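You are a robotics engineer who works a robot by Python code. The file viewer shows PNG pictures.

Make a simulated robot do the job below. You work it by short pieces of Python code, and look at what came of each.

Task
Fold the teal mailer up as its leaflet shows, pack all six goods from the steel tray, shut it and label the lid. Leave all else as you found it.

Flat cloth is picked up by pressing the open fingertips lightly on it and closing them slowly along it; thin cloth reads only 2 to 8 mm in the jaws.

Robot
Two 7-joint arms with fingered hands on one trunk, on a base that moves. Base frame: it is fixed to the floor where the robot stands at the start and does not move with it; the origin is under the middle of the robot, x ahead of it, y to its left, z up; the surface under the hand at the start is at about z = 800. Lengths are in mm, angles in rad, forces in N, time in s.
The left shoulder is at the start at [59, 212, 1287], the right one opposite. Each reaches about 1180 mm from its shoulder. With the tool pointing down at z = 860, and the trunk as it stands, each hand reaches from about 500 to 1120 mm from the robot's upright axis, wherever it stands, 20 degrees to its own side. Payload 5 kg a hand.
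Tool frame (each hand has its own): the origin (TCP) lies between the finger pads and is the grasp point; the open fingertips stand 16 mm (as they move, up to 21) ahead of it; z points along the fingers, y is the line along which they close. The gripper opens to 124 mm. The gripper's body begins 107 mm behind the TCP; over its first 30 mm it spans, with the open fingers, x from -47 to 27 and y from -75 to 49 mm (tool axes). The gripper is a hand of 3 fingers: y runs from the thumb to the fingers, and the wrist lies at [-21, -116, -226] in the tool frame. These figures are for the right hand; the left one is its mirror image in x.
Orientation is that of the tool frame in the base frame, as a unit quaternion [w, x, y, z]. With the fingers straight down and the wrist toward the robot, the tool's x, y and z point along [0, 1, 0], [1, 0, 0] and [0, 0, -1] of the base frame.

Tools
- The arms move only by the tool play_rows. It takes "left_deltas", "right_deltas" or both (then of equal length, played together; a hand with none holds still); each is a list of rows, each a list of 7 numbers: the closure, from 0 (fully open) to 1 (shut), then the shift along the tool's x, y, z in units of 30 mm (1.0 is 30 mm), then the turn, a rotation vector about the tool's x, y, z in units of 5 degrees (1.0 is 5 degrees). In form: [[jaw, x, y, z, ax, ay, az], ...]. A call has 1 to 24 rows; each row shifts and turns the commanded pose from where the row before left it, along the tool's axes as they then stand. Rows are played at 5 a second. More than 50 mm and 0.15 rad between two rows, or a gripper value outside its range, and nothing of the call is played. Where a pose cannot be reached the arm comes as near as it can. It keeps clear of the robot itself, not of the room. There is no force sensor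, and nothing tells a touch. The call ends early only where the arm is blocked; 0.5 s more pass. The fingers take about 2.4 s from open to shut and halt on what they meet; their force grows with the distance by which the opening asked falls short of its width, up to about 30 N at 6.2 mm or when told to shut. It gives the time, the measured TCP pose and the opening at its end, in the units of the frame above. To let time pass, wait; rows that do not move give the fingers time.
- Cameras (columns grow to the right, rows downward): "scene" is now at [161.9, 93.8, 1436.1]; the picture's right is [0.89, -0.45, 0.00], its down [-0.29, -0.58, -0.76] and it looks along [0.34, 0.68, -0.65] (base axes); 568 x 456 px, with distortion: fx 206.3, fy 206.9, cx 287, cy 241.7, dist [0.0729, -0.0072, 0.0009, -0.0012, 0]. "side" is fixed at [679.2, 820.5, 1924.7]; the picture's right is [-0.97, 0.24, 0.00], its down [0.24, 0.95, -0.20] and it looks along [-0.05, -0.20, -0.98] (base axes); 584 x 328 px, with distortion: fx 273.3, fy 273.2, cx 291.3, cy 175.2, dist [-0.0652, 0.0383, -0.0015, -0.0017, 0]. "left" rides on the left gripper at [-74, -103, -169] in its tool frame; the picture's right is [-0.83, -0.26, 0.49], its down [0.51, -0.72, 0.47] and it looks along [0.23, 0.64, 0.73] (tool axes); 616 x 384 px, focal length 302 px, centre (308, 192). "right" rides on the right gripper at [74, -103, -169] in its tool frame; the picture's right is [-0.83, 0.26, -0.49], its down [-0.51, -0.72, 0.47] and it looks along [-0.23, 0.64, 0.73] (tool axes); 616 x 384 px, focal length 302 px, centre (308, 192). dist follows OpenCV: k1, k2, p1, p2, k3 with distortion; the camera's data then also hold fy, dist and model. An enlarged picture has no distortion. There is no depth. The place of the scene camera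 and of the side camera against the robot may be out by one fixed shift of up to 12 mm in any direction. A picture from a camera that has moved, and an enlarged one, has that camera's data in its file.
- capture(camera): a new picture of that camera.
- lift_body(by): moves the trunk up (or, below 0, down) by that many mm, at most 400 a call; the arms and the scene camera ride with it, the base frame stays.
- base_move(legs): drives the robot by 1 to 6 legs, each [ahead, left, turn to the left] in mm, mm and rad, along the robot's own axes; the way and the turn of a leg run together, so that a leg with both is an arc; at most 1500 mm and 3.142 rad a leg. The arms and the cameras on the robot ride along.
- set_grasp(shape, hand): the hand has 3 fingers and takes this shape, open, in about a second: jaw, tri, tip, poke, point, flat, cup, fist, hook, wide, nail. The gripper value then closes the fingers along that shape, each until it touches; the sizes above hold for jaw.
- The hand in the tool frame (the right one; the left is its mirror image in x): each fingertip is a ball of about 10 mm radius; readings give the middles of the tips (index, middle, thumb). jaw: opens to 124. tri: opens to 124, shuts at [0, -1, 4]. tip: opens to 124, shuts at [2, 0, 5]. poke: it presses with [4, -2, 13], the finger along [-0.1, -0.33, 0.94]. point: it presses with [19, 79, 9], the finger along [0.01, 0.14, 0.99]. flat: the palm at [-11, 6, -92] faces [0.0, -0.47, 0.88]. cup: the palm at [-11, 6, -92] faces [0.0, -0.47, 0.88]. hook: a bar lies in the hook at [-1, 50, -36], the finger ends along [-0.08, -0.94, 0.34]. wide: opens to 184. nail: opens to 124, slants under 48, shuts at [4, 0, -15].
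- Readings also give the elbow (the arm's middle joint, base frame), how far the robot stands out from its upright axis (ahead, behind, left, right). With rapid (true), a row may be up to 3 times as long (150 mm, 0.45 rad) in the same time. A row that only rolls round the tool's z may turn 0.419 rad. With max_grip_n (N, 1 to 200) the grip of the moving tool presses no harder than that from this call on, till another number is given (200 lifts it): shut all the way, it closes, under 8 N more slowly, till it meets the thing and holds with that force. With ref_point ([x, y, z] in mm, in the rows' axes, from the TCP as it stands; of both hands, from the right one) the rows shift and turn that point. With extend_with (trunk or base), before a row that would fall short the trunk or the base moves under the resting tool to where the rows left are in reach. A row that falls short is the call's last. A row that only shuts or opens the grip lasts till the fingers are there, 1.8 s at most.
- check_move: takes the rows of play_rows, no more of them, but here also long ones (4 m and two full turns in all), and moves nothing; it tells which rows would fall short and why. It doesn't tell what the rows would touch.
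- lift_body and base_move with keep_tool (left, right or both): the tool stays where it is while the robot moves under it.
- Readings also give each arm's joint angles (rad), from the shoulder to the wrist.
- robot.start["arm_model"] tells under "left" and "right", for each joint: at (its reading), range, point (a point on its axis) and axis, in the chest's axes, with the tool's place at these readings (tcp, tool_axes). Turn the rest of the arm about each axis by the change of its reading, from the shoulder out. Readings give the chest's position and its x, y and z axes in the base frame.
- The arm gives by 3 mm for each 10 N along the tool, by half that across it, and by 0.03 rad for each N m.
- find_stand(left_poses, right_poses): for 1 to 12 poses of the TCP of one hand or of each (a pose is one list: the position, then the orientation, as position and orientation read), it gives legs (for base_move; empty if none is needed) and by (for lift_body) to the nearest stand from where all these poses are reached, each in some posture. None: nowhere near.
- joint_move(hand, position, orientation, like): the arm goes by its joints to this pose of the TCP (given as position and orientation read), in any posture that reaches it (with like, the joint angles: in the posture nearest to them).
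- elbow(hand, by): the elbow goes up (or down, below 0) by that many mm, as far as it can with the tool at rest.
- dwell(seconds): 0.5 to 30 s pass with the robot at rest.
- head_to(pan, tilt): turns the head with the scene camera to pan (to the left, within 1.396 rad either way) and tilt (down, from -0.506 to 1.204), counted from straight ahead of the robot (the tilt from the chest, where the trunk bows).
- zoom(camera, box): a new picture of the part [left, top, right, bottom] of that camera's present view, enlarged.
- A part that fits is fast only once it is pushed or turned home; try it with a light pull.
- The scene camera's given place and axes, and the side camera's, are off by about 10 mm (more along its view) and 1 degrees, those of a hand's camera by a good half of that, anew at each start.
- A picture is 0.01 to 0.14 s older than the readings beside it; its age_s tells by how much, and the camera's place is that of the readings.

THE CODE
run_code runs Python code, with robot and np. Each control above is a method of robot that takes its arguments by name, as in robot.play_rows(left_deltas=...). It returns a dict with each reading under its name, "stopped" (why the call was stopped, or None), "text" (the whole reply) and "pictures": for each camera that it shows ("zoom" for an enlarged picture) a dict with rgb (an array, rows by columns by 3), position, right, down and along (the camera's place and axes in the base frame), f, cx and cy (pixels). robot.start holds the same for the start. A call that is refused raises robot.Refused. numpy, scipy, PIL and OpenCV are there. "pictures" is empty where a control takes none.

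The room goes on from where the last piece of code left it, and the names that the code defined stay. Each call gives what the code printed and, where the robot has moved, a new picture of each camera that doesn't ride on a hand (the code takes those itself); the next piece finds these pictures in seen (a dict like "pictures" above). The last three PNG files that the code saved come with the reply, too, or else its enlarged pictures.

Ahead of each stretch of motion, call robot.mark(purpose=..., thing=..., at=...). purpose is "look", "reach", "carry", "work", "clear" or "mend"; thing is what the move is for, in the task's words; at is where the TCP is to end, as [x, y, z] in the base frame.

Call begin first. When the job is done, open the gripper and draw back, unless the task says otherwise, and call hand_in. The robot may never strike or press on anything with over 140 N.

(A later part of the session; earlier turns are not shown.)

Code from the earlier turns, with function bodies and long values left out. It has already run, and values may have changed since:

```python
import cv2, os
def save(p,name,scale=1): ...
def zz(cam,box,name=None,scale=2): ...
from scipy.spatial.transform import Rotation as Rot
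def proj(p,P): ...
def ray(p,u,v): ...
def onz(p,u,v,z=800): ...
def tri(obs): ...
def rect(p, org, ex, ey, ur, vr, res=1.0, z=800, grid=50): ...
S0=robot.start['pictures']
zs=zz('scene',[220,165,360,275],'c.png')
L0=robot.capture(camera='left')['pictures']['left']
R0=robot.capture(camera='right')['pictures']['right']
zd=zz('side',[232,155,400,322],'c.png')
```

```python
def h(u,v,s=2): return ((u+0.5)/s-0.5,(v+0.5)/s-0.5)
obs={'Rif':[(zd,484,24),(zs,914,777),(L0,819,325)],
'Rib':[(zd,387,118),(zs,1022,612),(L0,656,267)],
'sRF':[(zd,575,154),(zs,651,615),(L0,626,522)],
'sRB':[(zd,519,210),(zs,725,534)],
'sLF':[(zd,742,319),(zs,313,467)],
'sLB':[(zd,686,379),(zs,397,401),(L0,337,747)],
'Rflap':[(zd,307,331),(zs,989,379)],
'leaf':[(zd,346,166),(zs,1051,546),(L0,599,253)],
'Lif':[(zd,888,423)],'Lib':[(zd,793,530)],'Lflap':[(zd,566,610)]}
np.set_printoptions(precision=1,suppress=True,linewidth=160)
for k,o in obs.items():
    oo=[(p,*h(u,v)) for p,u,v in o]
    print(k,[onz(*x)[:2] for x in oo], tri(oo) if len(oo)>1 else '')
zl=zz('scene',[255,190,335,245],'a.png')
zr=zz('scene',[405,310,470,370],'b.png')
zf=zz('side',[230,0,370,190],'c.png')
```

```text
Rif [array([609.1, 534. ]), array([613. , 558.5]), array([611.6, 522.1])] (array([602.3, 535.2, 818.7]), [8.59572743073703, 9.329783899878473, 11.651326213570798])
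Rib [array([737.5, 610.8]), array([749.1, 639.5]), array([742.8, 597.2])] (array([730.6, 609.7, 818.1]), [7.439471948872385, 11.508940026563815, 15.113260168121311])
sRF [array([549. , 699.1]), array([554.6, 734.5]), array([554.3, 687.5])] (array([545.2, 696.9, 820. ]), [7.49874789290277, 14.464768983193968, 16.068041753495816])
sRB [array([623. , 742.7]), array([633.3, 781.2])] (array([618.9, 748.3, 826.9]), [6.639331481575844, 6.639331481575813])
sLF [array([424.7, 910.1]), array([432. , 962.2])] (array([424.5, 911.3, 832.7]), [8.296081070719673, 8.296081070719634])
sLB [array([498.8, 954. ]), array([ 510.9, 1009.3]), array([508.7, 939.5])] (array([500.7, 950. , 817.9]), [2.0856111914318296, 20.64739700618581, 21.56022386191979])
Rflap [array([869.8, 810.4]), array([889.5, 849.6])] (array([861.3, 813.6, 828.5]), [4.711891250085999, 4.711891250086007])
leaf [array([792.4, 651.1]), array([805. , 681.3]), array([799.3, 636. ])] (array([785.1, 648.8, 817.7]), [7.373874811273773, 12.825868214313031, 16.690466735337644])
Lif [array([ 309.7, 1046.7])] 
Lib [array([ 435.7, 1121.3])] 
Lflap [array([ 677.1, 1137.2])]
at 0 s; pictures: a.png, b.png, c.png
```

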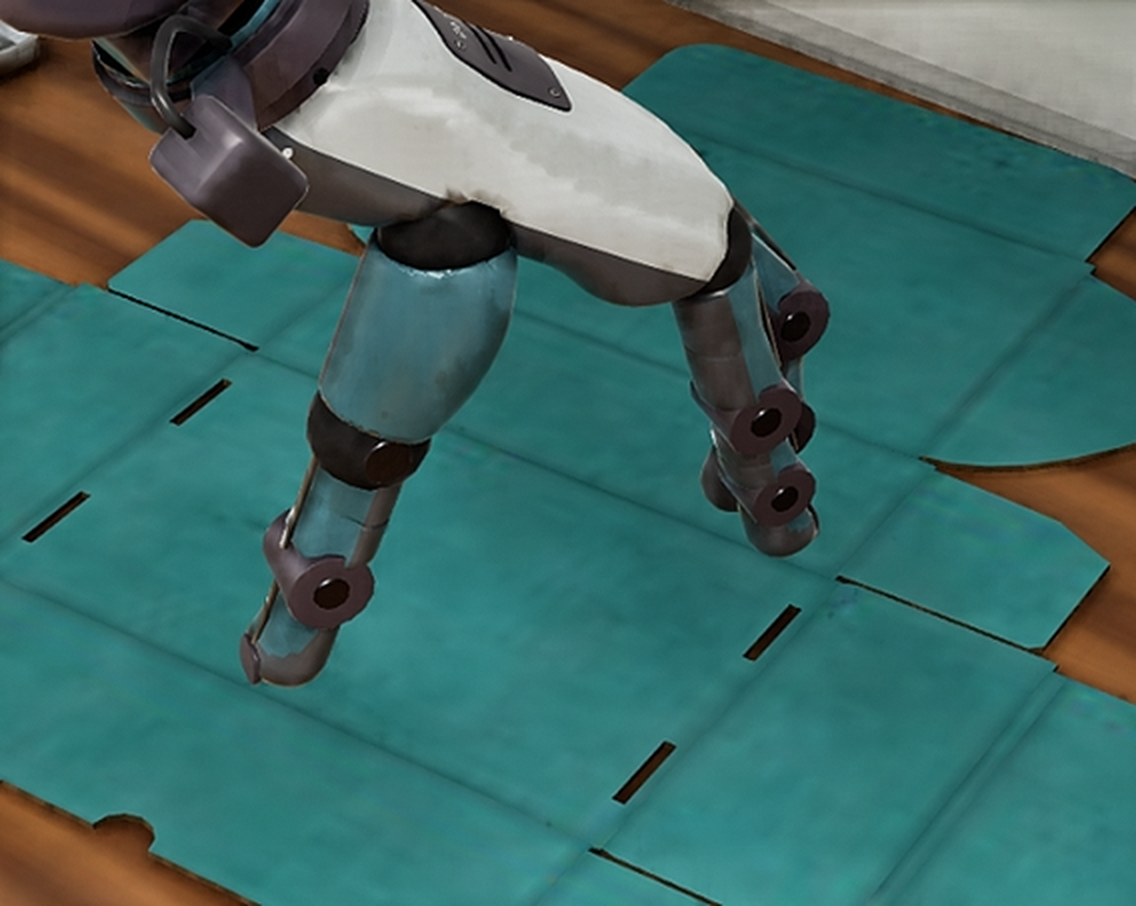

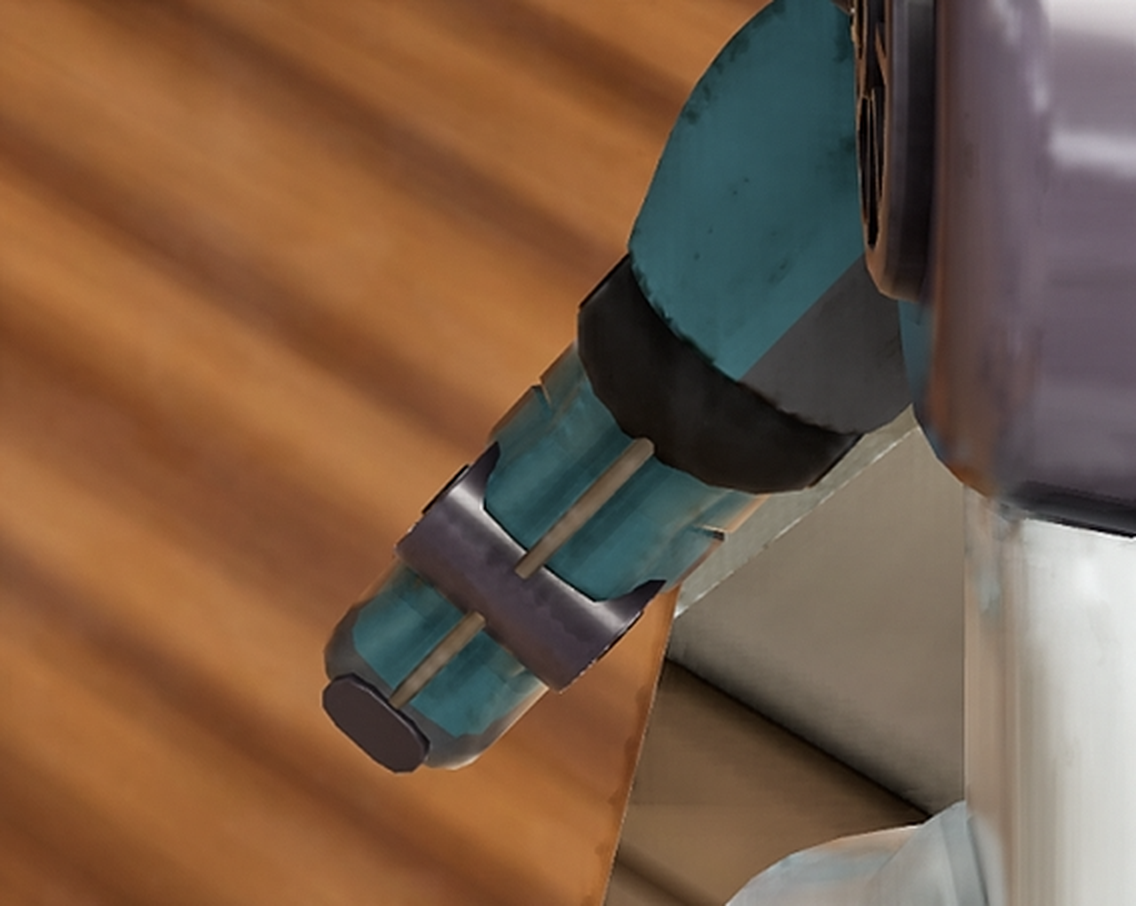

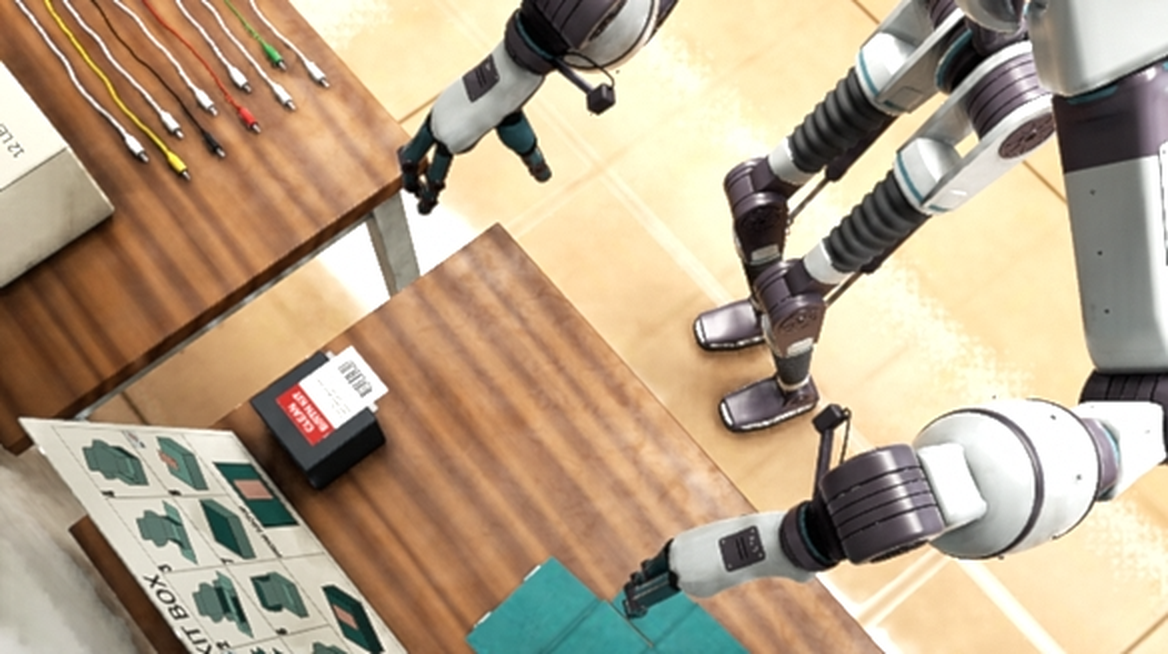

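```python
from scipy.optimize import least_squares
AM=robot.start['arm_model']
def fk(hand,q,full=False):
    m=AM[hand]; R=np.eye(3); t=np.zeros(3); pts=[]; axs=[]
    for i in range(7):
        a=np.array(m['axis'][i]);a=a/np.linalg.norm(a); p=np.array(m['point'][i])
        pts.append(R@p+t); axs.append(R@a)
        Ri=Rot.from_rotvec(a*(q[i]-m['at'][i])).as_matrix()
        t=R@(p-Ri@p)+t; R=R@Ri
    P=R@np.array(m['tcp'])+t; Rt=R@np.array(m['tool_axes']).T
    return (P,Rt,np.array(pts),np.array(axs)) if full else (P,Rt)
def q2R(q): return Rot.from_quat([q[1],q[2],q[3],q[0]]).as_matrix()
def R2q(R):
    x,y,z,w=Rot.from_matrix(R).as_quat(); return [float(w),float(x),float(y),float(z)]
st=robot.start
Cp=np.array(st['chest position']);CR=np.array(st['chest axes']).T
for hd in('left','right'):
    P,R=fk(hd,st[hd+'_joint angles']); print(Cp+CR@P, st[hd+'_position'], (CR@R).round(2))
    P,R,pts,axs=fk(hd,st[hd+'_joint angles'],True)
    print((pts-P)@R); print((axs@R).round(2).tolist())
def ik(hand,P,R,q0,iters=60):
    # chest frame, damped least squares with a pull off the limits
    rg=np.array(AM[hand]['range']); q=np.array(q0,float)
    for it in range(iters):
        p,r,pts,axs=fk(hand,q,True)
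        e=np.r_[(P-p)/300,Rot.from_matrix(R@r.T).as_rotvec()]
        if np.linalg.norm(e)<1e-3 and it>0: break
        J=np.vstack([np.cross(axs,p-pts).T/300,axs.T])
        free=np.ones(7,bool)
        for k in range(3):
            Jf=J*free
            dq=Jf.T@np.linalg.solve(Jf@Jf.T+1e-3*np.eye(6),e)
            dq*=min(1,0.4/max(1e-9,np.abs(dq).max()))
            bad=((q+dq<rg[:,0])|(q+dq>rg[:,1]))&free&((q<=rg[:,0]+1e-6)|(q>=rg[:,1]-1e-6))
            if not bad.any(): break
            free&=~bad
        q=np.clip(q+dq,rg[:,0],rg[:,1])
    return q,np.linalg.norm(e)
# work frame W: x right, y away, z up.  tool orientation from yaw (left +), pitch (fingers forward +), roll
R0W=np.array([[-1,0,0],[0,1,0],[0,0,-1.]]).T
def ori(yaw=0,pitch=0,roll=0):
    return Rot.from_euler('ZXY',[yaw,pitch,roll],degrees=True).as_matrix()@R0W
def reach_test(hand,pW,RW,D,n=10,dz=0):
    M=np.array([[0,1,0],[-1,0,0],[0,0,1.]])
    Pb=M@np.array(pW,float)+[D,0,805]; Rb=M@RW
    P=CR.T@(Pb-Cp-[0,0,dz]); R=CR.T@Rb
    rg=np.array(AM[hand]['range']); rng=np.random.default_rng(0); best=None
    for k in range(n):
        q0=np.array([0.5,0.5,0,1.6,0,-0.8,0])+rng.normal(size=7)*[.4,.4,.6,.3,.9,.5,.8]*(k>0)
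        q,e=ik(hand,P,R,np.clip(q0,rg[:,0],rg[:,1]),40)
        if e<3e-3:
            mg=np.minimum(q-rg[:,0],rg[:,1]-q).min()
            if best is None or mg>best[0]: best=(mg,q)
    return best
tests={'front nail':('right',[40,-160,0],ori(0,20)),'front 60':('right',[40,-120,60],ori(0,60)),'hold L':('left',[-60,0,0],ori(-70,0)),
'side R':('right',[300,0,0],ori(90,20)),'side R2':('right',[130,0,140],ori(90,45)),'lid R':('right',[190,270,0],ori(90,20)),'lid R2':('right',[130,230,100],ori(90,60)),
'ear':('right',[170,-100,50],ori(0,0)),'inner':('right',[100,0,30],ori(0,0)),'inner90':('right',[100,0,30],ori(90,0)),'down':('right',[0,0,30],ori(0,0))}
for k,(hd,p,R) in tests.items():
    out=[]
    for D in(600,700,800):
        b=reach_test(hd,p,R,D,6); out.append('--' if b is None else '%.2f %s'%(b[0],np.round(b[1],1)))
    print(k,out)
```

```text
[475.6 631.3 957.4] [475.5, 632.5, 958.4] [[-0.  1. -0.]
 [ 1.  0. -0.]
 [-0. -0. -1.]]
[[-504.8 -416.6 -327.9]
 [-421.1 -416.5 -328.1]
 [-314.2 -454.8 -240.3]
 [ -47.9 -513.3  -42.6]
 [  -4.4 -382.5  -89.9]
 [  21.4 -115.8 -225.5]
 [  21.4  -82.7 -181.5]]
[[-1.0, -0.0, 0.0], [0.0, 0.92, 0.4], [-0.74, 0.27, -0.61], [-0.47, 0.43, 0.77], [-0.09, -0.89, 0.45], [-1.0, 0.07, -0.05], [-0.0, -0.6, -0.8]]
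[591.2 112.4 968.1] [590.8, 113.5, 968.9] [[ 0.  1.  0.]
 [ 1. -0. -0.]
 [-0.  0. -1.]]
[[-241.8 -531.2 -318.7]
 [-325.6 -531.1 -318.7]
 [-325.1 -459.6 -194.3]
 [-299.  -270.4   83.1]
 [-201.6 -202.9   -1.7]
 [ -21.4 -115.7 -225.5]
 [ -21.3  -82.7 -181.6]]
[[-1.0, 0.0, 0.0], [-0.0, -0.87, 0.5], [0.0, 0.5, 0.87], [-0.72, 0.6, -0.34], [0.6, 0.29, -0.75], [-0.75, 0.53, -0.4], [-0.0, 0.6, 0.8]]
front nail ['0.10 [-0.1  0.1 -0.5  2.4 -0.6 -1.1  0.5]', '0.24 [ 0.4  0.5 -0.8  2.3 -0.4 -1.3  0.9]', '0.42 [ 0.6  0.4 -0.7  2.1 -0.3 -1.3  0.9]']
front 60 ['0.27 [-0.1  0.2 -0.5  2.2 -1.7 -0.5  1.6]', '0.39 [ 0.   0.  -0.4  2.1 -1.5 -0.3  1.4]', '0.31 [ 0.2 -0.1 -0.3  2.  -1.3 -0.2  1.1]']
hold L ['0.58 [ 0.8  0.5 -0.6  1.9  1.  -1.3 -0.5]', '0.85 [ 1.2  0.6 -1.   1.7  1.2 -1.1 -0.5]', '0.92 [ 1.3  0.5 -1.   1.3  1.4 -1.1 -0.7]']
side R ['0.72 [ 0.9  1.1 -0.8  1.6  2.1 -1.1 -1.5]', '0.71 [ 1.1  0.9 -0.8  1.3  2.1 -1.3 -1.5]', '0.59 [ 1.4  0.7 -1.2  0.9  2.3 -1.3 -1.7]']
side R2 ['0.68 [ 0.7  0.8 -0.4  1.8  2.2 -1.2 -1.3]', '0.71 [ 1.   0.6 -0.5  1.5  2.2 -1.3 -1.3]', '0.60 [ 1.2  0.5 -0.5  1.1  2.1 -1.4 -1.4]']
lid R ['0.55 [ 1.4  0.4 -0.9  0.6  2.  -1.4 -1.7]', '--', '--']
lid R2 ['0.51 [ 1.7  0.5 -2.   0.7  0.5  1.5  1. ]', '--', '--']
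ear ['0.07 [ 0.4  0.5 -0.3  2.4  0.2 -1.6  0.6]', '0.29 [ 0.5  0.3 -0.2  2.2  0.1 -1.6  0.4]', '0.53 [ 0.9  0.6 -0.6  2.   0.4 -1.5  0.7]']
inner ['0.33 [ 0.5  0.2 -0.4  2.2 -0.  -1.6  0.4]', '0.51 [ 0.9  0.5 -0.7  1.9  0.3 -1.5  0.8]', '0.62 [ 1.1  0.4 -0.7  1.7  0.3 -1.4  0.7]']
inner90 ['0.65 [ 1.2  0.8 -1.1  1.9  1.5 -1.1 -0.8]', '0.85 [ 1.3  0.7 -1.1  1.6  1.6 -1.2 -0.9]', '0.80 [ 1.4  0.5 -1.1  1.2  1.7 -1.2 -1.1]']
down ['0.34 [ 0.6  0.1 -0.5  2.1 -0.2 -1.7  0.5]', '0.45 [ 1.   0.4 -0.9  1.9  0.2 -1.6  0.9]', '0.58 [ 1.1  0.3 -0.8  1.6  0.3 -1.4  0.8]']
at 0 s; pictures: none, as the robot has not moved
```

```python
robot.mark(purpose='reach',thing='teal mailer',at=[405,885,965])
r=robot.base_move(legs=[[85,493,0.532]])
print(r['text'])
r=robot.head_to(pan=0.0,tilt=0.55)
print(r['text']); last=r
```

```text
clock: 5.2
left_position: [55.7, 1276.1, 957.4]
left_orientation: [0.001, 0.501, 0.865, 0.0]
left_width: 123.7
left_shape: jaw
left_fingertips: [[-9.2, 70.8, 4.3], [16.2, 70.4, 4.8], [0.4, -72.3, 2.4]]
left_joint angles: [-0.016, 0.838, 0.782, 2.037, 1.091, -1.396, -0.087]
left_elbow: [-366.2, 978.8, 1000.2]
right_position: [412.5, 881.2, 968.7]
right_orientation: [-0.001, 0.502, 0.865, 0.0]
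right_width: 124.0
right_shape: jaw
right_fingertips: [[9.1, 71.2, 4.3], [-16.6, 71.6, 5.0], [0.6, -71.7, 2.3]]
right_joint angles: [0.918, -0.003, -0.768, 2.094, -0.098, -2.005, 0.723]
right_elbow: [326.7, 488.6, 883.1]
trunk travel left (down, up): [-477.0, 87.0]
robot x, y, heading: [-45.6, 490.2, 0.525]
stands out: [686.0, 260.0, 722.0, 291.0]
chest position: [-8.2, 510.5, 1294.9]
chest axes: [[0.8008, 0.458, -0.386], [-0.4966, 0.868, -0.0005], [0.3348, 0.1921, 0.9225]]
head pan, tilt: [1.105, 0.712]
clock: 7.0
left_position: [55.9, 1275.7, 957.8]
left_orientation: [0.0, 0.501, 0.865, 0.0]
left_width: 123.7
left_shape: jaw
left_fingertips: [[-9.2, 70.8, 4.3], [16.2, 70.4, 4.8], [0.4, -72.3, 2.4]]
left_joint angles: [-0.016, 0.838, 0.782, 2.037, 1.091, -1.396, -0.087]
left_elbow: [-366.2, 978.8, 1000.2]
right_position: [412.7, 880.8, 968.9]
right_orientation: [-0.001, 0.502, 0.865, 0.0]
right_width: 124.0
right_shape: jaw
right_fingertips: [[9.1, 71.2, 4.3], [-16.6, 71.6, 5.0], [0.6, -71.7, 2.3]]
right_joint angles: [0.918, -0.003, -0.768, 2.094, -0.098, -2.005, 0.723]
right_elbow: [326.7, 488.6, 883.1]
trunk travel left (down, up): [-477.0, 87.0]
robot x, y, heading: [-45.6, 490.2, 0.525]
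stands out: [686.0, 260.0, 721.0, 291.0]
chest position: [-8.0, 510.0, 1294.9]
chest axes: [[0.8007, 0.4581, -0.3859], [-0.4966, 0.868, 0.0], [0.335, 0.1917, 0.9225]]
head pan, tilt: [0.0, 0.55]
at 7 s; pictures: scene, side
```

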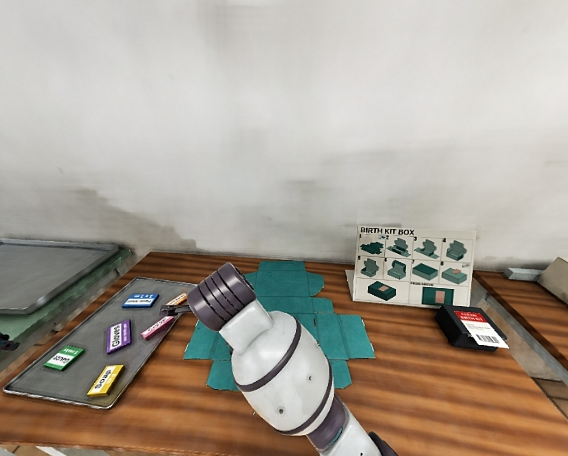

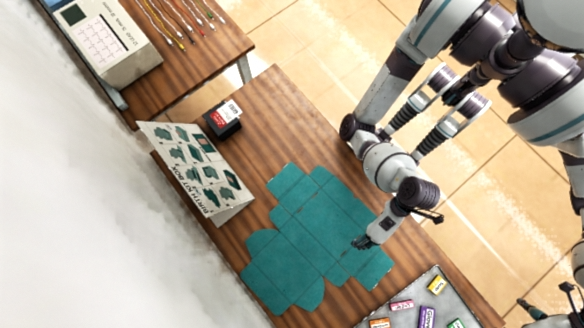

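```python
S1=dict(seen)
L1=robot.capture(camera='left')['pictures']['left']; R1=robot.capture(camera='right')['pictures']['right']
save(np.vstack([L1['rgb'],R1['rgb']]),'a.png',1.6)
zt=zz('scene',[0,270,200,420],'b.png')
zle=zz('scene',[395,262,485,322],'c.png')
print({k:v for k,v in S1['scene'].items() if k!='rgb'})
```

```text
{'position': array([ 154.3,  602.9, 1453.8]), 'right': array([ 0.5, -0.9,  0. ]), 'down': array([-0.5, -0.3, -0.9]), 'along': array([ 0.7,  0.4, -0.5]), 'f': 206.3, 'cx': 287.0, 'cy': 241.7, 'fy': 206.9, 'dist': array([ 0.1, -0. ,  0. , -0. ,  0. ]), 'model': 'radial', 'age_s': 0.108}
at 7 s; pictures: a.png, b.png, c.png
```

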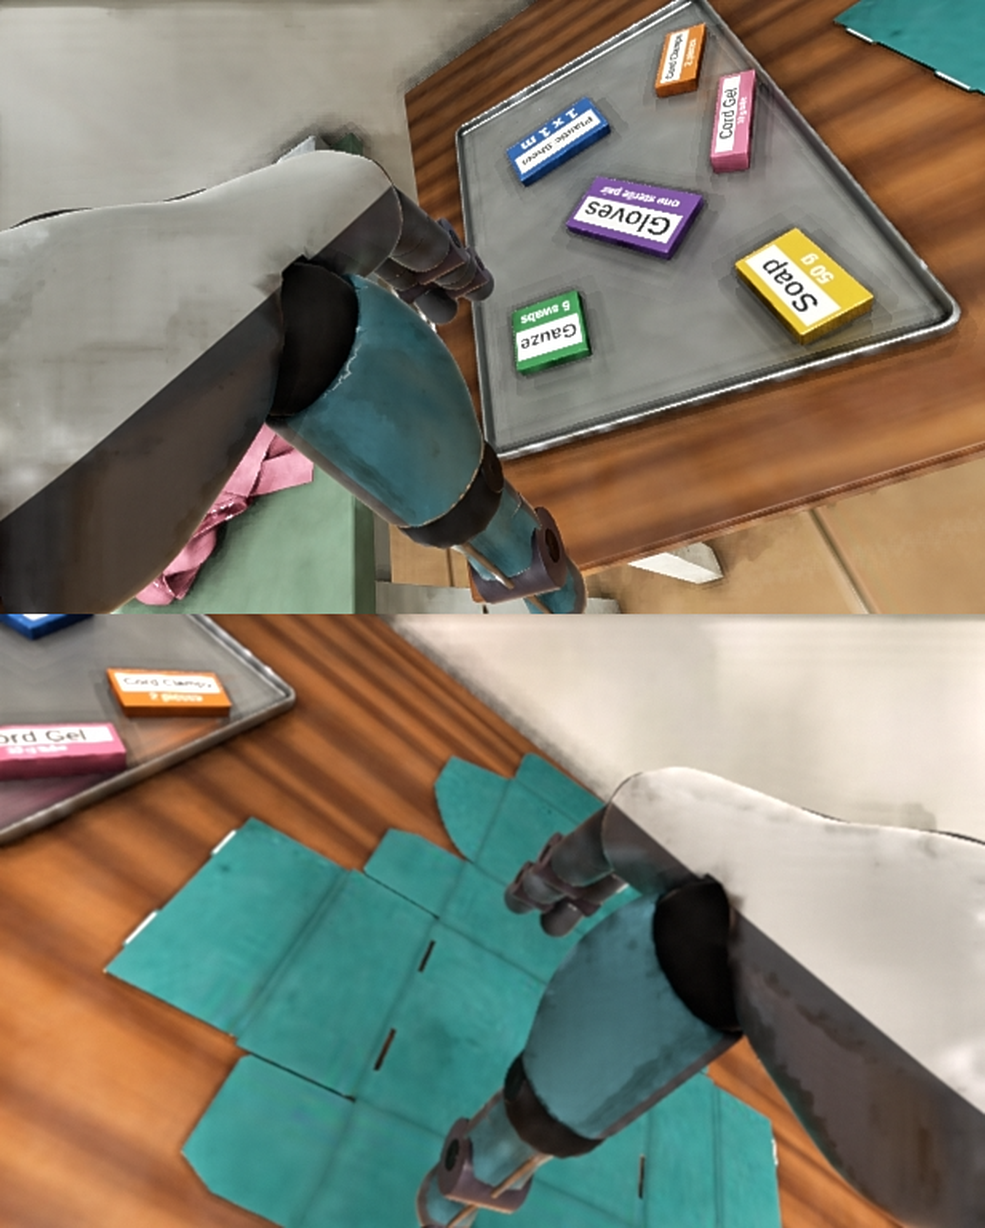

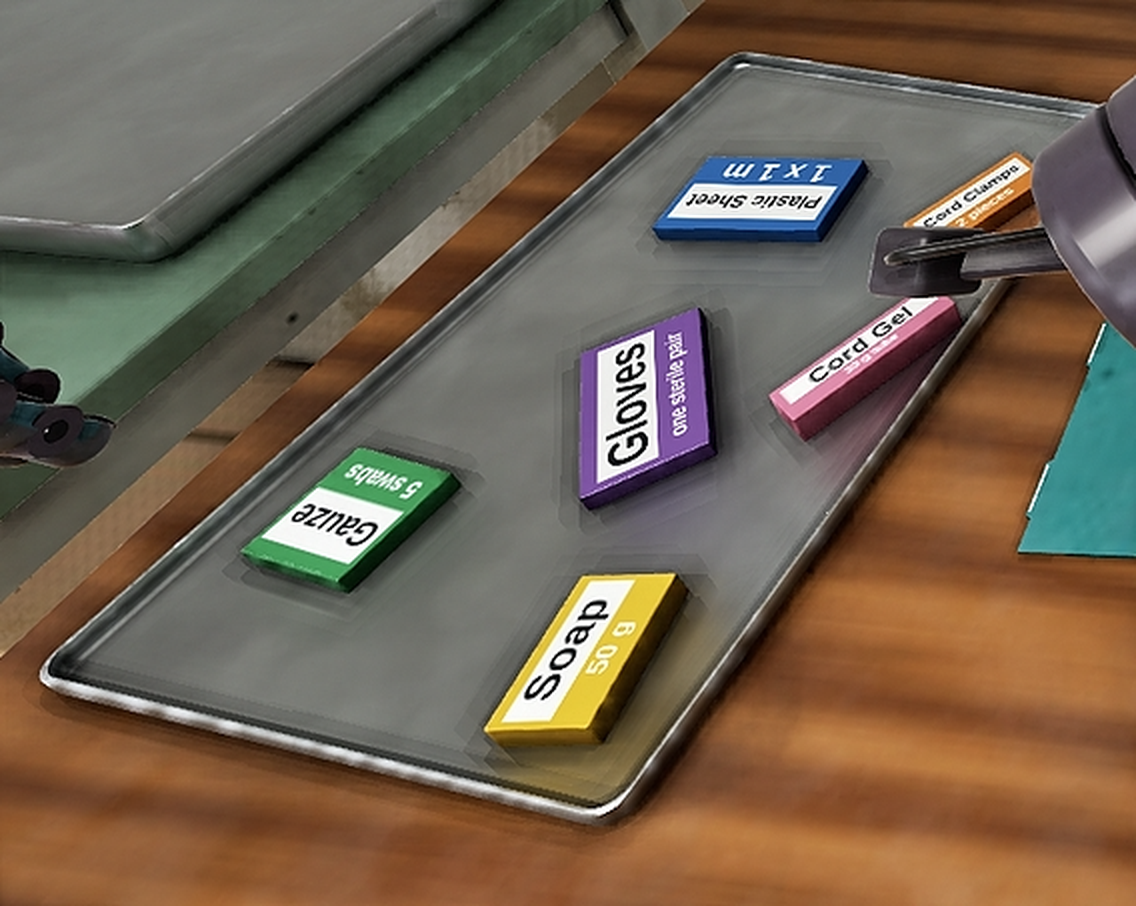

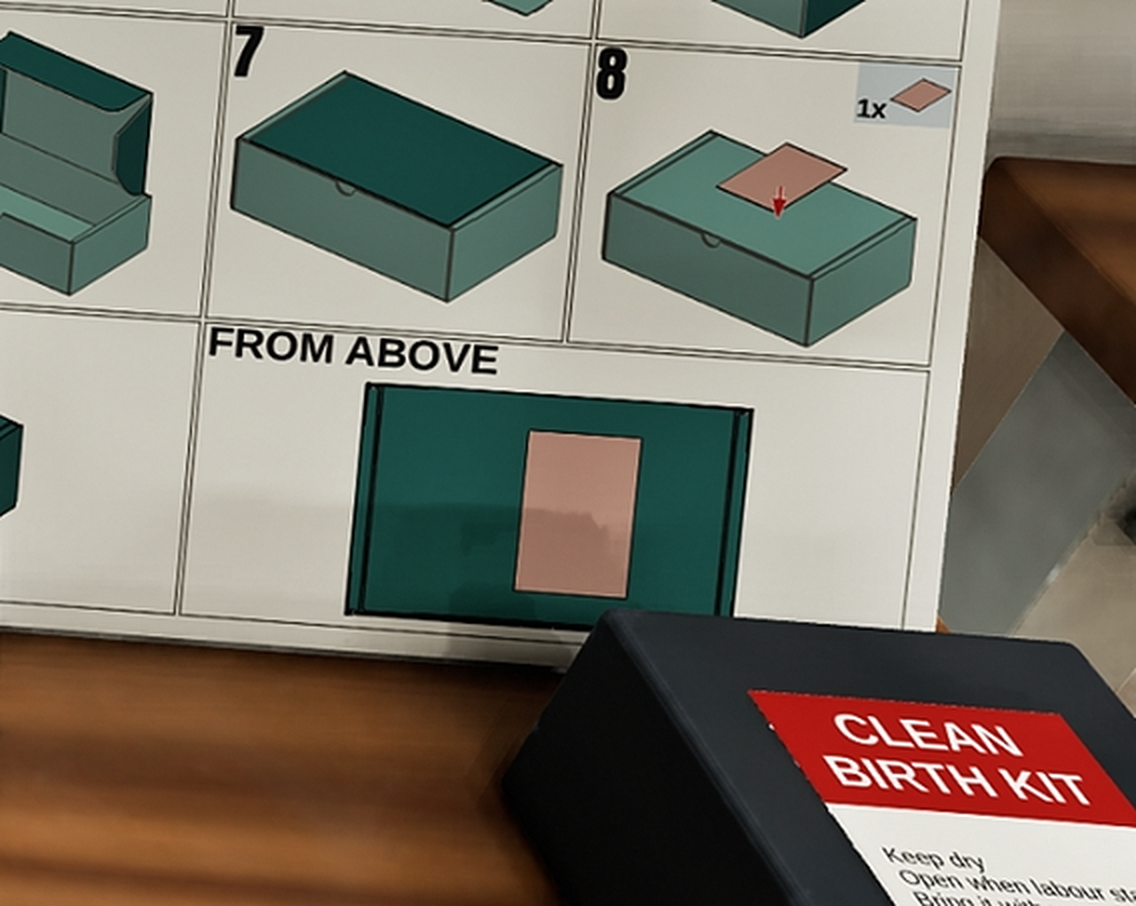

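```python
zR1=zz('right',[55,80,325,384],'a.png')
zs1=zz('scene',[175,250,385,400],'b.png')
zd1=zz('side',[236,156,400,320],'c.png')
```

```text
at 7 s; pictures: a.png, b.png, c.png
```

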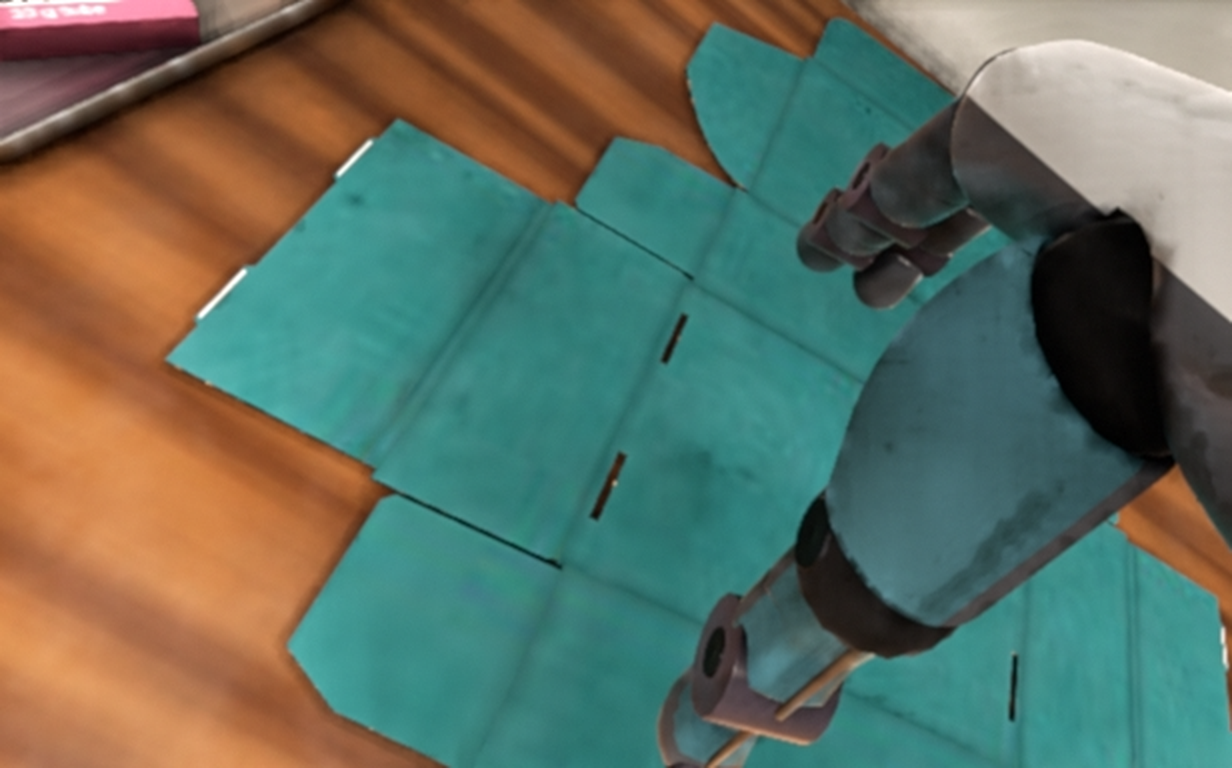

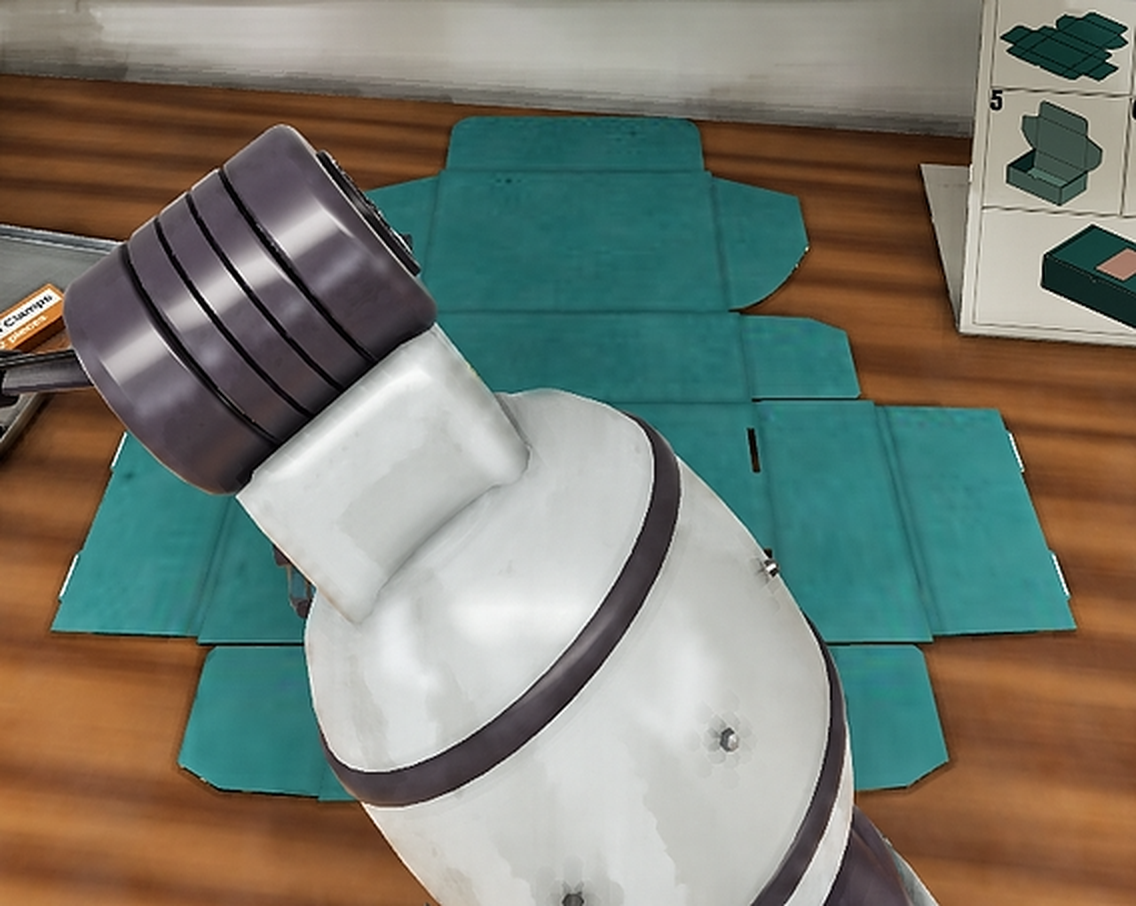

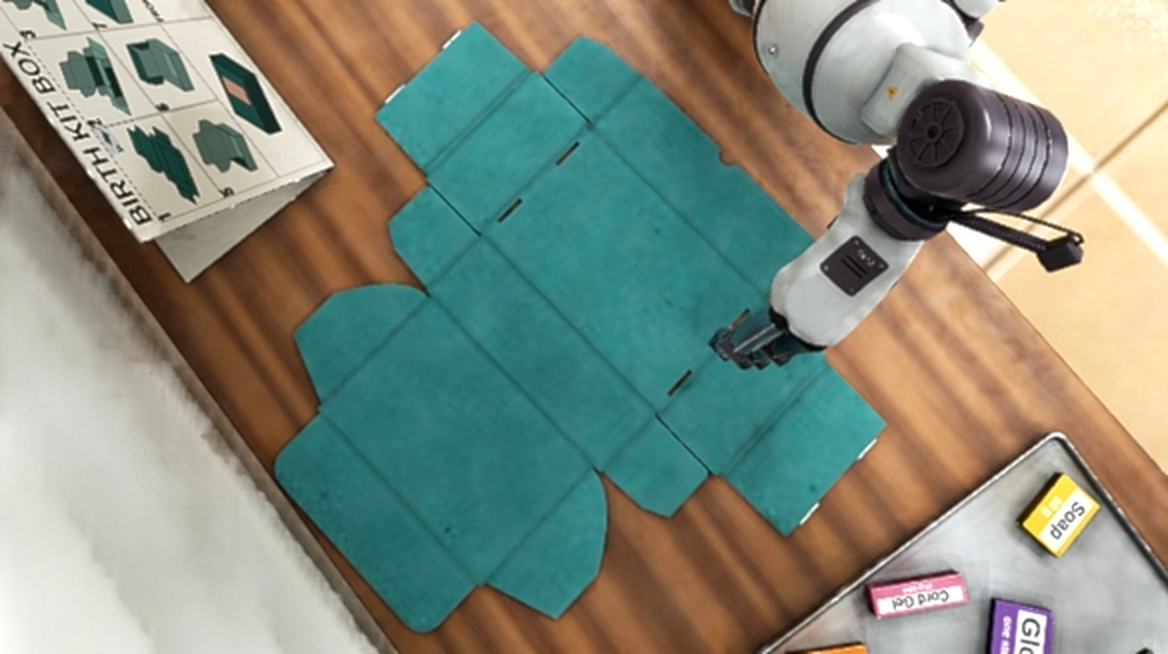

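```python
def tipW(r,hd,i):
    return np.array(r[hd+'_position'])+q2R(r[hd+'_orientation'])@np.array(r[hd+'_fingertips'][i])
OB=[]
def add(cam,p,d,s=2,w=1):
    for k,(u,v) in d.items(): OB.append((cam,p,k,np.array(h(u,v,s)),w))
add('side',zd1,dict(Rif=(473,21),Rib=(375,118),Lif=(887,427),Lib=(789,537),RsF=(567.5,153.5),RsB=(510,210.5),LsB=(679.5,382.5),Rflap=(293,334),Lflap=(555,619),RgF=(590,122),RgB=(479,235),LgB=(657,415),ReF=(581,37),ReB=(388,222),LeB=(669,518),leaf=(333,168)))
add('scene',zs1,dict(Rif=(1075,629),Rib=(1000,410),Lif=(52,631),RsB=(754,450),Rflap=(798,196),ReF=(948,762),LeF=(179,762),ReB=(846,331),RgB=(753,401),leaf=(960,333)))
add('right',zR1,dict(Lif=(166,360),Lib=(398,119),LsF=(608.5,486),LsB=(674.5,338),LgF=(562,567),LgB=(693,279),LeF=(288,649),LeB=(616,137),Lflap=(715,23),RsF=(1013,687),Rib=(1218,597)))
add('scene',zs,dict(Rif=(914,777),Rib=(1022,612),RsF=(651,615),RsB=(725,534),LsF=(313,467),LsB=(397,401),Rflap=(989,379),RgF=(622,659),RgB=(763,503),LgF=(268,498),LgB=(430,372),ReF=(690,785),LeF=(105,511),ReB=(920,497),leaf=(1051,546)))
add('left',L0,dict(Rif=(819,325),Rib=(656,267),RsF=(626,522),LsB=(337,747),RgF=(675,552),LgB=(315,709),ReF=(835,499),leaf=(599,253),LeB=(229,738)))
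add('left',L1,dict(Lib=(835,19),soapA=(796,228),soapB=(873,293),soapC=(803,333),soapD=(736,265),gloA=(598,177),gloC=(670,251),gauA=(577,290),gauC=(518,370)),s=1.6)
add('scene',zt,dict(soapA=(677,574),soapB=(590,729),soapC=(486,731),soapD=(582,575),gloA=(700,307),gloC=(581,500),gauA=(450,474),gauC=(241,555)),w=0.6)
add('side',zd1,dict(soapA=(1021,522),soapB=(1063,473),soapC=(1101,508),soapD=(1059,557),gloA=(993,598)),w=0.6)
add('side',zf,dict(tabR=(498,222),labL=(387,389),labR=(351,345)))
add('right',R0,dict(tabR=(559,689),labL=(361,160),labR=(493,199)))
KN={'lth0':tipW(st,'left',2),'lin0':tipW(st,'left',0),'lmi0':tipW(st,'left',1),'rth0':tipW(st,'right',2),'rin0':tipW(st,'right',0),'rmi0':tipW(st,'right',1),'rin1':tipW(last,'right',0),'rmi1':tipW(last,'right',1)}
add('scene',zl,dict(lth0=(288,645),lin0=(780,520)),w=0.12)
add('scene',zr,dict(rth0=(420,665)),w=0.06)
add('side',zf,dict(rth0=(540,170),rin0=(428,201)),w=0.4)
add('right',zR1,dict(rin1=(826,243),rmi1=(884,277)),w=0.3)
add('left',L0,dict(lin0=(594,353),lmi0=(548,380)),w=0.3)
sym=dict(if_=(295,-72),ib=(295,72),sF=(122,-42),sB=(122,42),flap=(185,290),gF=(125,-80),gB=(125,80),eF=(200,-140),eB=(200,140))
symk=list(sym); cams=['side','scene','left','right']
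def corr(p,e,shift=None):
    R=np.array([p['right'],p['down'],p['along']]).T
    q=dict(p); R2=R@Rot.from_rotvec(e[:3]).as_matrix()
    q['position']=np.asarray(p['position'])+R@e[3:6]+(0 if shift is None else shift)
    q['right'],q['down'],q['along']=R2.T
    return q
def solveBA():
    global CE,SH,BP,SYM,FREE
    free=sorted({k for c,p,k,uv,w in OB if k not in KN and not(k[0] in 'LR')})
    f0=[]
    for k in free:
        c,p,_,uv,w=[o for o in OB if o[2]==k][0]; f0+=list(onz(p,*uv,810))
    x0=np.r_[np.zeros(27),524,826,803,0.532,np.array([sym[k] for k in symk]).ravel(),f0]
    def unpack(x):
        return {c:x[6*i:6*i+6] for i,c in enumerate(cams)},x[24:27],x[27:31],{k:x[31+2*i:33+2*i] for i,k in enumerate(symk)},{k:x[49+3*i:52+3*i] for i,k in enumerate(free)}
    def res(x,show=False):
        ce,sh,bp,sy,fr=unpack(x); out=[]
        ev=np.array([np.cos(bp[3]),np.sin(bp[3]),0]);eu=np.array([ev[1],-ev[0],0])
        for c,p,k,uv,w in OB:
            if k in KN: X=KN[k]
            elif k in fr: X=fr[k]
            else:
                a=sy['if_' if k[1:]=='if' else k[1:]]; X=bp[:3]+eu*a[0]*(1 if k[0]=='R' else -1)+ev*a[1]
            e=(proj(corr(p,ce[c],sh if c=='scene' else None),X)[0]-uv)
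            out+=list(e*w/0.6)
            if show and np.abs(e*w).max()>1.0: print(c,k,e)
        for c in cams:
            k=1 if c in('side','scene') else .6
            out+=list(ce[c][:3]/(0.012*k))+list(ce[c][3:]/(np.array([7,7,12])*k*(1.3 if c=='side' else 1)))
        out+=list(sh/6); out.append((sy['gF'][1]+sy['gB'][1])*10)
        out.append((fr['tabR'][2]-bp[2]+2)/1.0)
        return np.array(out)
    s=least_squares(res,x0,loss='soft_l1',x_scale='jac'); res(s.x,True)
    CE,SH,BP,SYM,FREE=unpack(s.x)
    sd=np.sqrt(np.diag(np.linalg.inv(s.jac.T@s.jac)))
    for c in cams: print(c,np.degrees(CE[c][:3]).round(2),CE[c][3:])
    print(SH,BP[:3],np.degrees(BP[3]),'sd',sd[27:30],np.degrees(sd[30])); print(SYM); print(FREE)
np.set_printoptions(precision=2,suppress=True,linewidth=160)
solveBA()
```

```text
side Lif [-0.1  -1.54]
side Lib [-1.45 -0.1 ]
side RgF [0.6 1.1]
scene ReF [-1.68 -0.05]
scene LeF [-0.32 -1.85]
scene soapD [0.14 1.99]
side gloA [-3.27 56.67]
side rin0 [-1.89  2.88]
side [ 0.46 -0.24  0.41] [-1.98  4.52  2.83]
scene [-1.64  0.64 -0.65] [ 4.28 -2.27  2.59]
left [-0.22 -0.26 -0.16] [-4.21  0.79 -0.24]
right [-0.56 -0.22 -0.12] [ 0.56  0.18 -0.25]
[ 4.17 -1.3   1.15] [530.93 820.59 800.63] 30.087491598037897 sd [1.7  1.01 1.85] 0.07432081539936881
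{'if_': array([294.72, -75.24]), 'ib': array([294.81,  75.81]), 'sF': array([121.58, -43.33]), 'sB': array([121.66,  43.4 ]), 'flap': array([188.26, 290.44]), 'gF': array([125.95, -83.35]), 'gB': array([125.8 ,  83.35]), 'eF': array([ 201.35, -144.8 ]), 'eB': array([202.41, 144.1 ])}
{'gauA': array([ 197.88, 1310.76,  812.48]), 'gauC': array([ 128.62, 1352.95,  810.87]), 'gloA': array([ 316.7 , 1303.86,  813.14]), 'gloC': array([ 223.47, 1238.26,  813.56]), 'labL': array([759.32, 290.06, 871.06]), 'labR': array([791.46, 219.96, 872.55]), 'leaf': array([799.34, 644.61, 800.23]), 'soapA': array([ 226.5 , 1156.61,  816.55]), 'soapB': array([ 171.63, 1122.33,  817.29]), 'soapC': array([ 148.3 , 1158.73,  817.49]), 'soapD': array([ 203.09, 1193.57,  816.2 ]), 'tabR': array([566.78,  48.92, 798.65])}
at 7 s; pictures: none, as the robot has not moved
```

```python
OB[:]=[o for o in OB if not(o[0]=='side' and o[2]=='gloA')]
solveBA()
WO=np.array([BP[0],BP[1],800.0]); th=BP[3]
WR=np.array([[np.sin(th),-np.cos(th),0],[np.cos(th),np.sin(th),0],[0,0,1.]]).T
def toW(P): return (np.asarray(P,float)-WO)@WR
def toB(p): return WO+np.asarray(p,float)@WR.T
def cw(cam,p):
    q=corr(p,CE[cam],SH if cam=='scene' else None)
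    q['position']=toW(q['position'])
    for k in('right','down','along'): q[k]=WR.T@q[k]
    q['cam']=cam
    return q
def shot(cam,box=None):
    p=robot.capture(camera=cam)['pictures'][cam] if box is None else robot.zoom(camera=cam,box=[int(round(b)) for b in box])['pictures']['zoom']
    return cw(cam,p)
def rw(p,ur,vr,res=0.6,z=1.0,grid=20): return rect(p,(0,0),(1,0),(0,1),ur,vr,res,z,grid)
a=shot('side',[262,158,345,235]); b=shot('side',[236,215,335,322])
save(rw(a,(0,320),(-180,180),0.33),'a.png'); save(rw(b,(-220,220),(70,420),0.4),'b.png')
save(rw(cw('scene',zs),(-320,320),(-200,420),0.6,grid=50),'c.png')
print(toW(FREE['tabR']),toW(FREE['leaf']),toW(FREE['labL']),toW(FREE['labR']))
```

```text
side Lif [-0.13 -1.43]
side Lib [-1.53  0.01]
side RgF [0.6  1.14]
scene ReF [-1.6  -0.08]
scene LeF [-0.37 -1.9 ]
scene soapD [0.06 2.11]
side soapA [0.78 1.8 ]
side rin0 [-1.79  2.82]
side [ 0.47 -0.32  0.4 ] [-0.65  4.89  3.13]
scene [-1.63  0.69 -0.65] [ 3.96 -2.14  3.28]
left [-0.23 -0.22 -0.17] [-4.52  0.72  0.04]
right [-0.56 -0.22 -0.12] [0.65 0.24 0.23]
[ 3.91 -1.3   0.99] [531.18 820.56 800.46] 30.084136820849057 sd [1.7  1.01 1.85] 0.0729064893837586
{'if_': array([294.57, -75.21]), 'ib': array([294.71,  75.8 ]), 'sF': array([121.51, -43.3 ]), 'sB': array([121.63,  43.37]), 'flap': array([188.25, 290.32]), 'gF': array([125.87, -83.31]), 'gB': array([125.75,  83.31]), 'eF': array([ 201.24, -144.73]), 'eB': array([202.36, 144.01])}
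{'gauA': array([ 198.68, 1311.4 ,  811.32]), 'gauC': array([ 129.37, 1353.98,  809.31]), 'gloA': array([ 318.82, 1305.44,  810.84]), 'gloC': array([ 224.21, 1238.62,  812.65]), 'labL': array([759.69, 289.87, 870.63]), 'labR': array([791.85, 219.74, 872.13]), 'leaf': array([799.45, 644.57, 800.17]), 'soapA': array([ 227.12, 1156.75,  815.88]), 'soapB': array([ 172.18, 1122.39,  816.57]), 'soapC': array([ 148.89, 1158.9 ,  816.67]), 'soapD': array([ 203.69, 1193.76,  815.44]), 'tabR': array([567.07,  48.74, 798.46])}
[ 685.83 -355.84   -1.54] [286.75 143.91   0.17] [573.75 -68.29  70.63] [650.54 -75.62  72.13]
at 7 s; pictures: a.png, b.png, c.png
```

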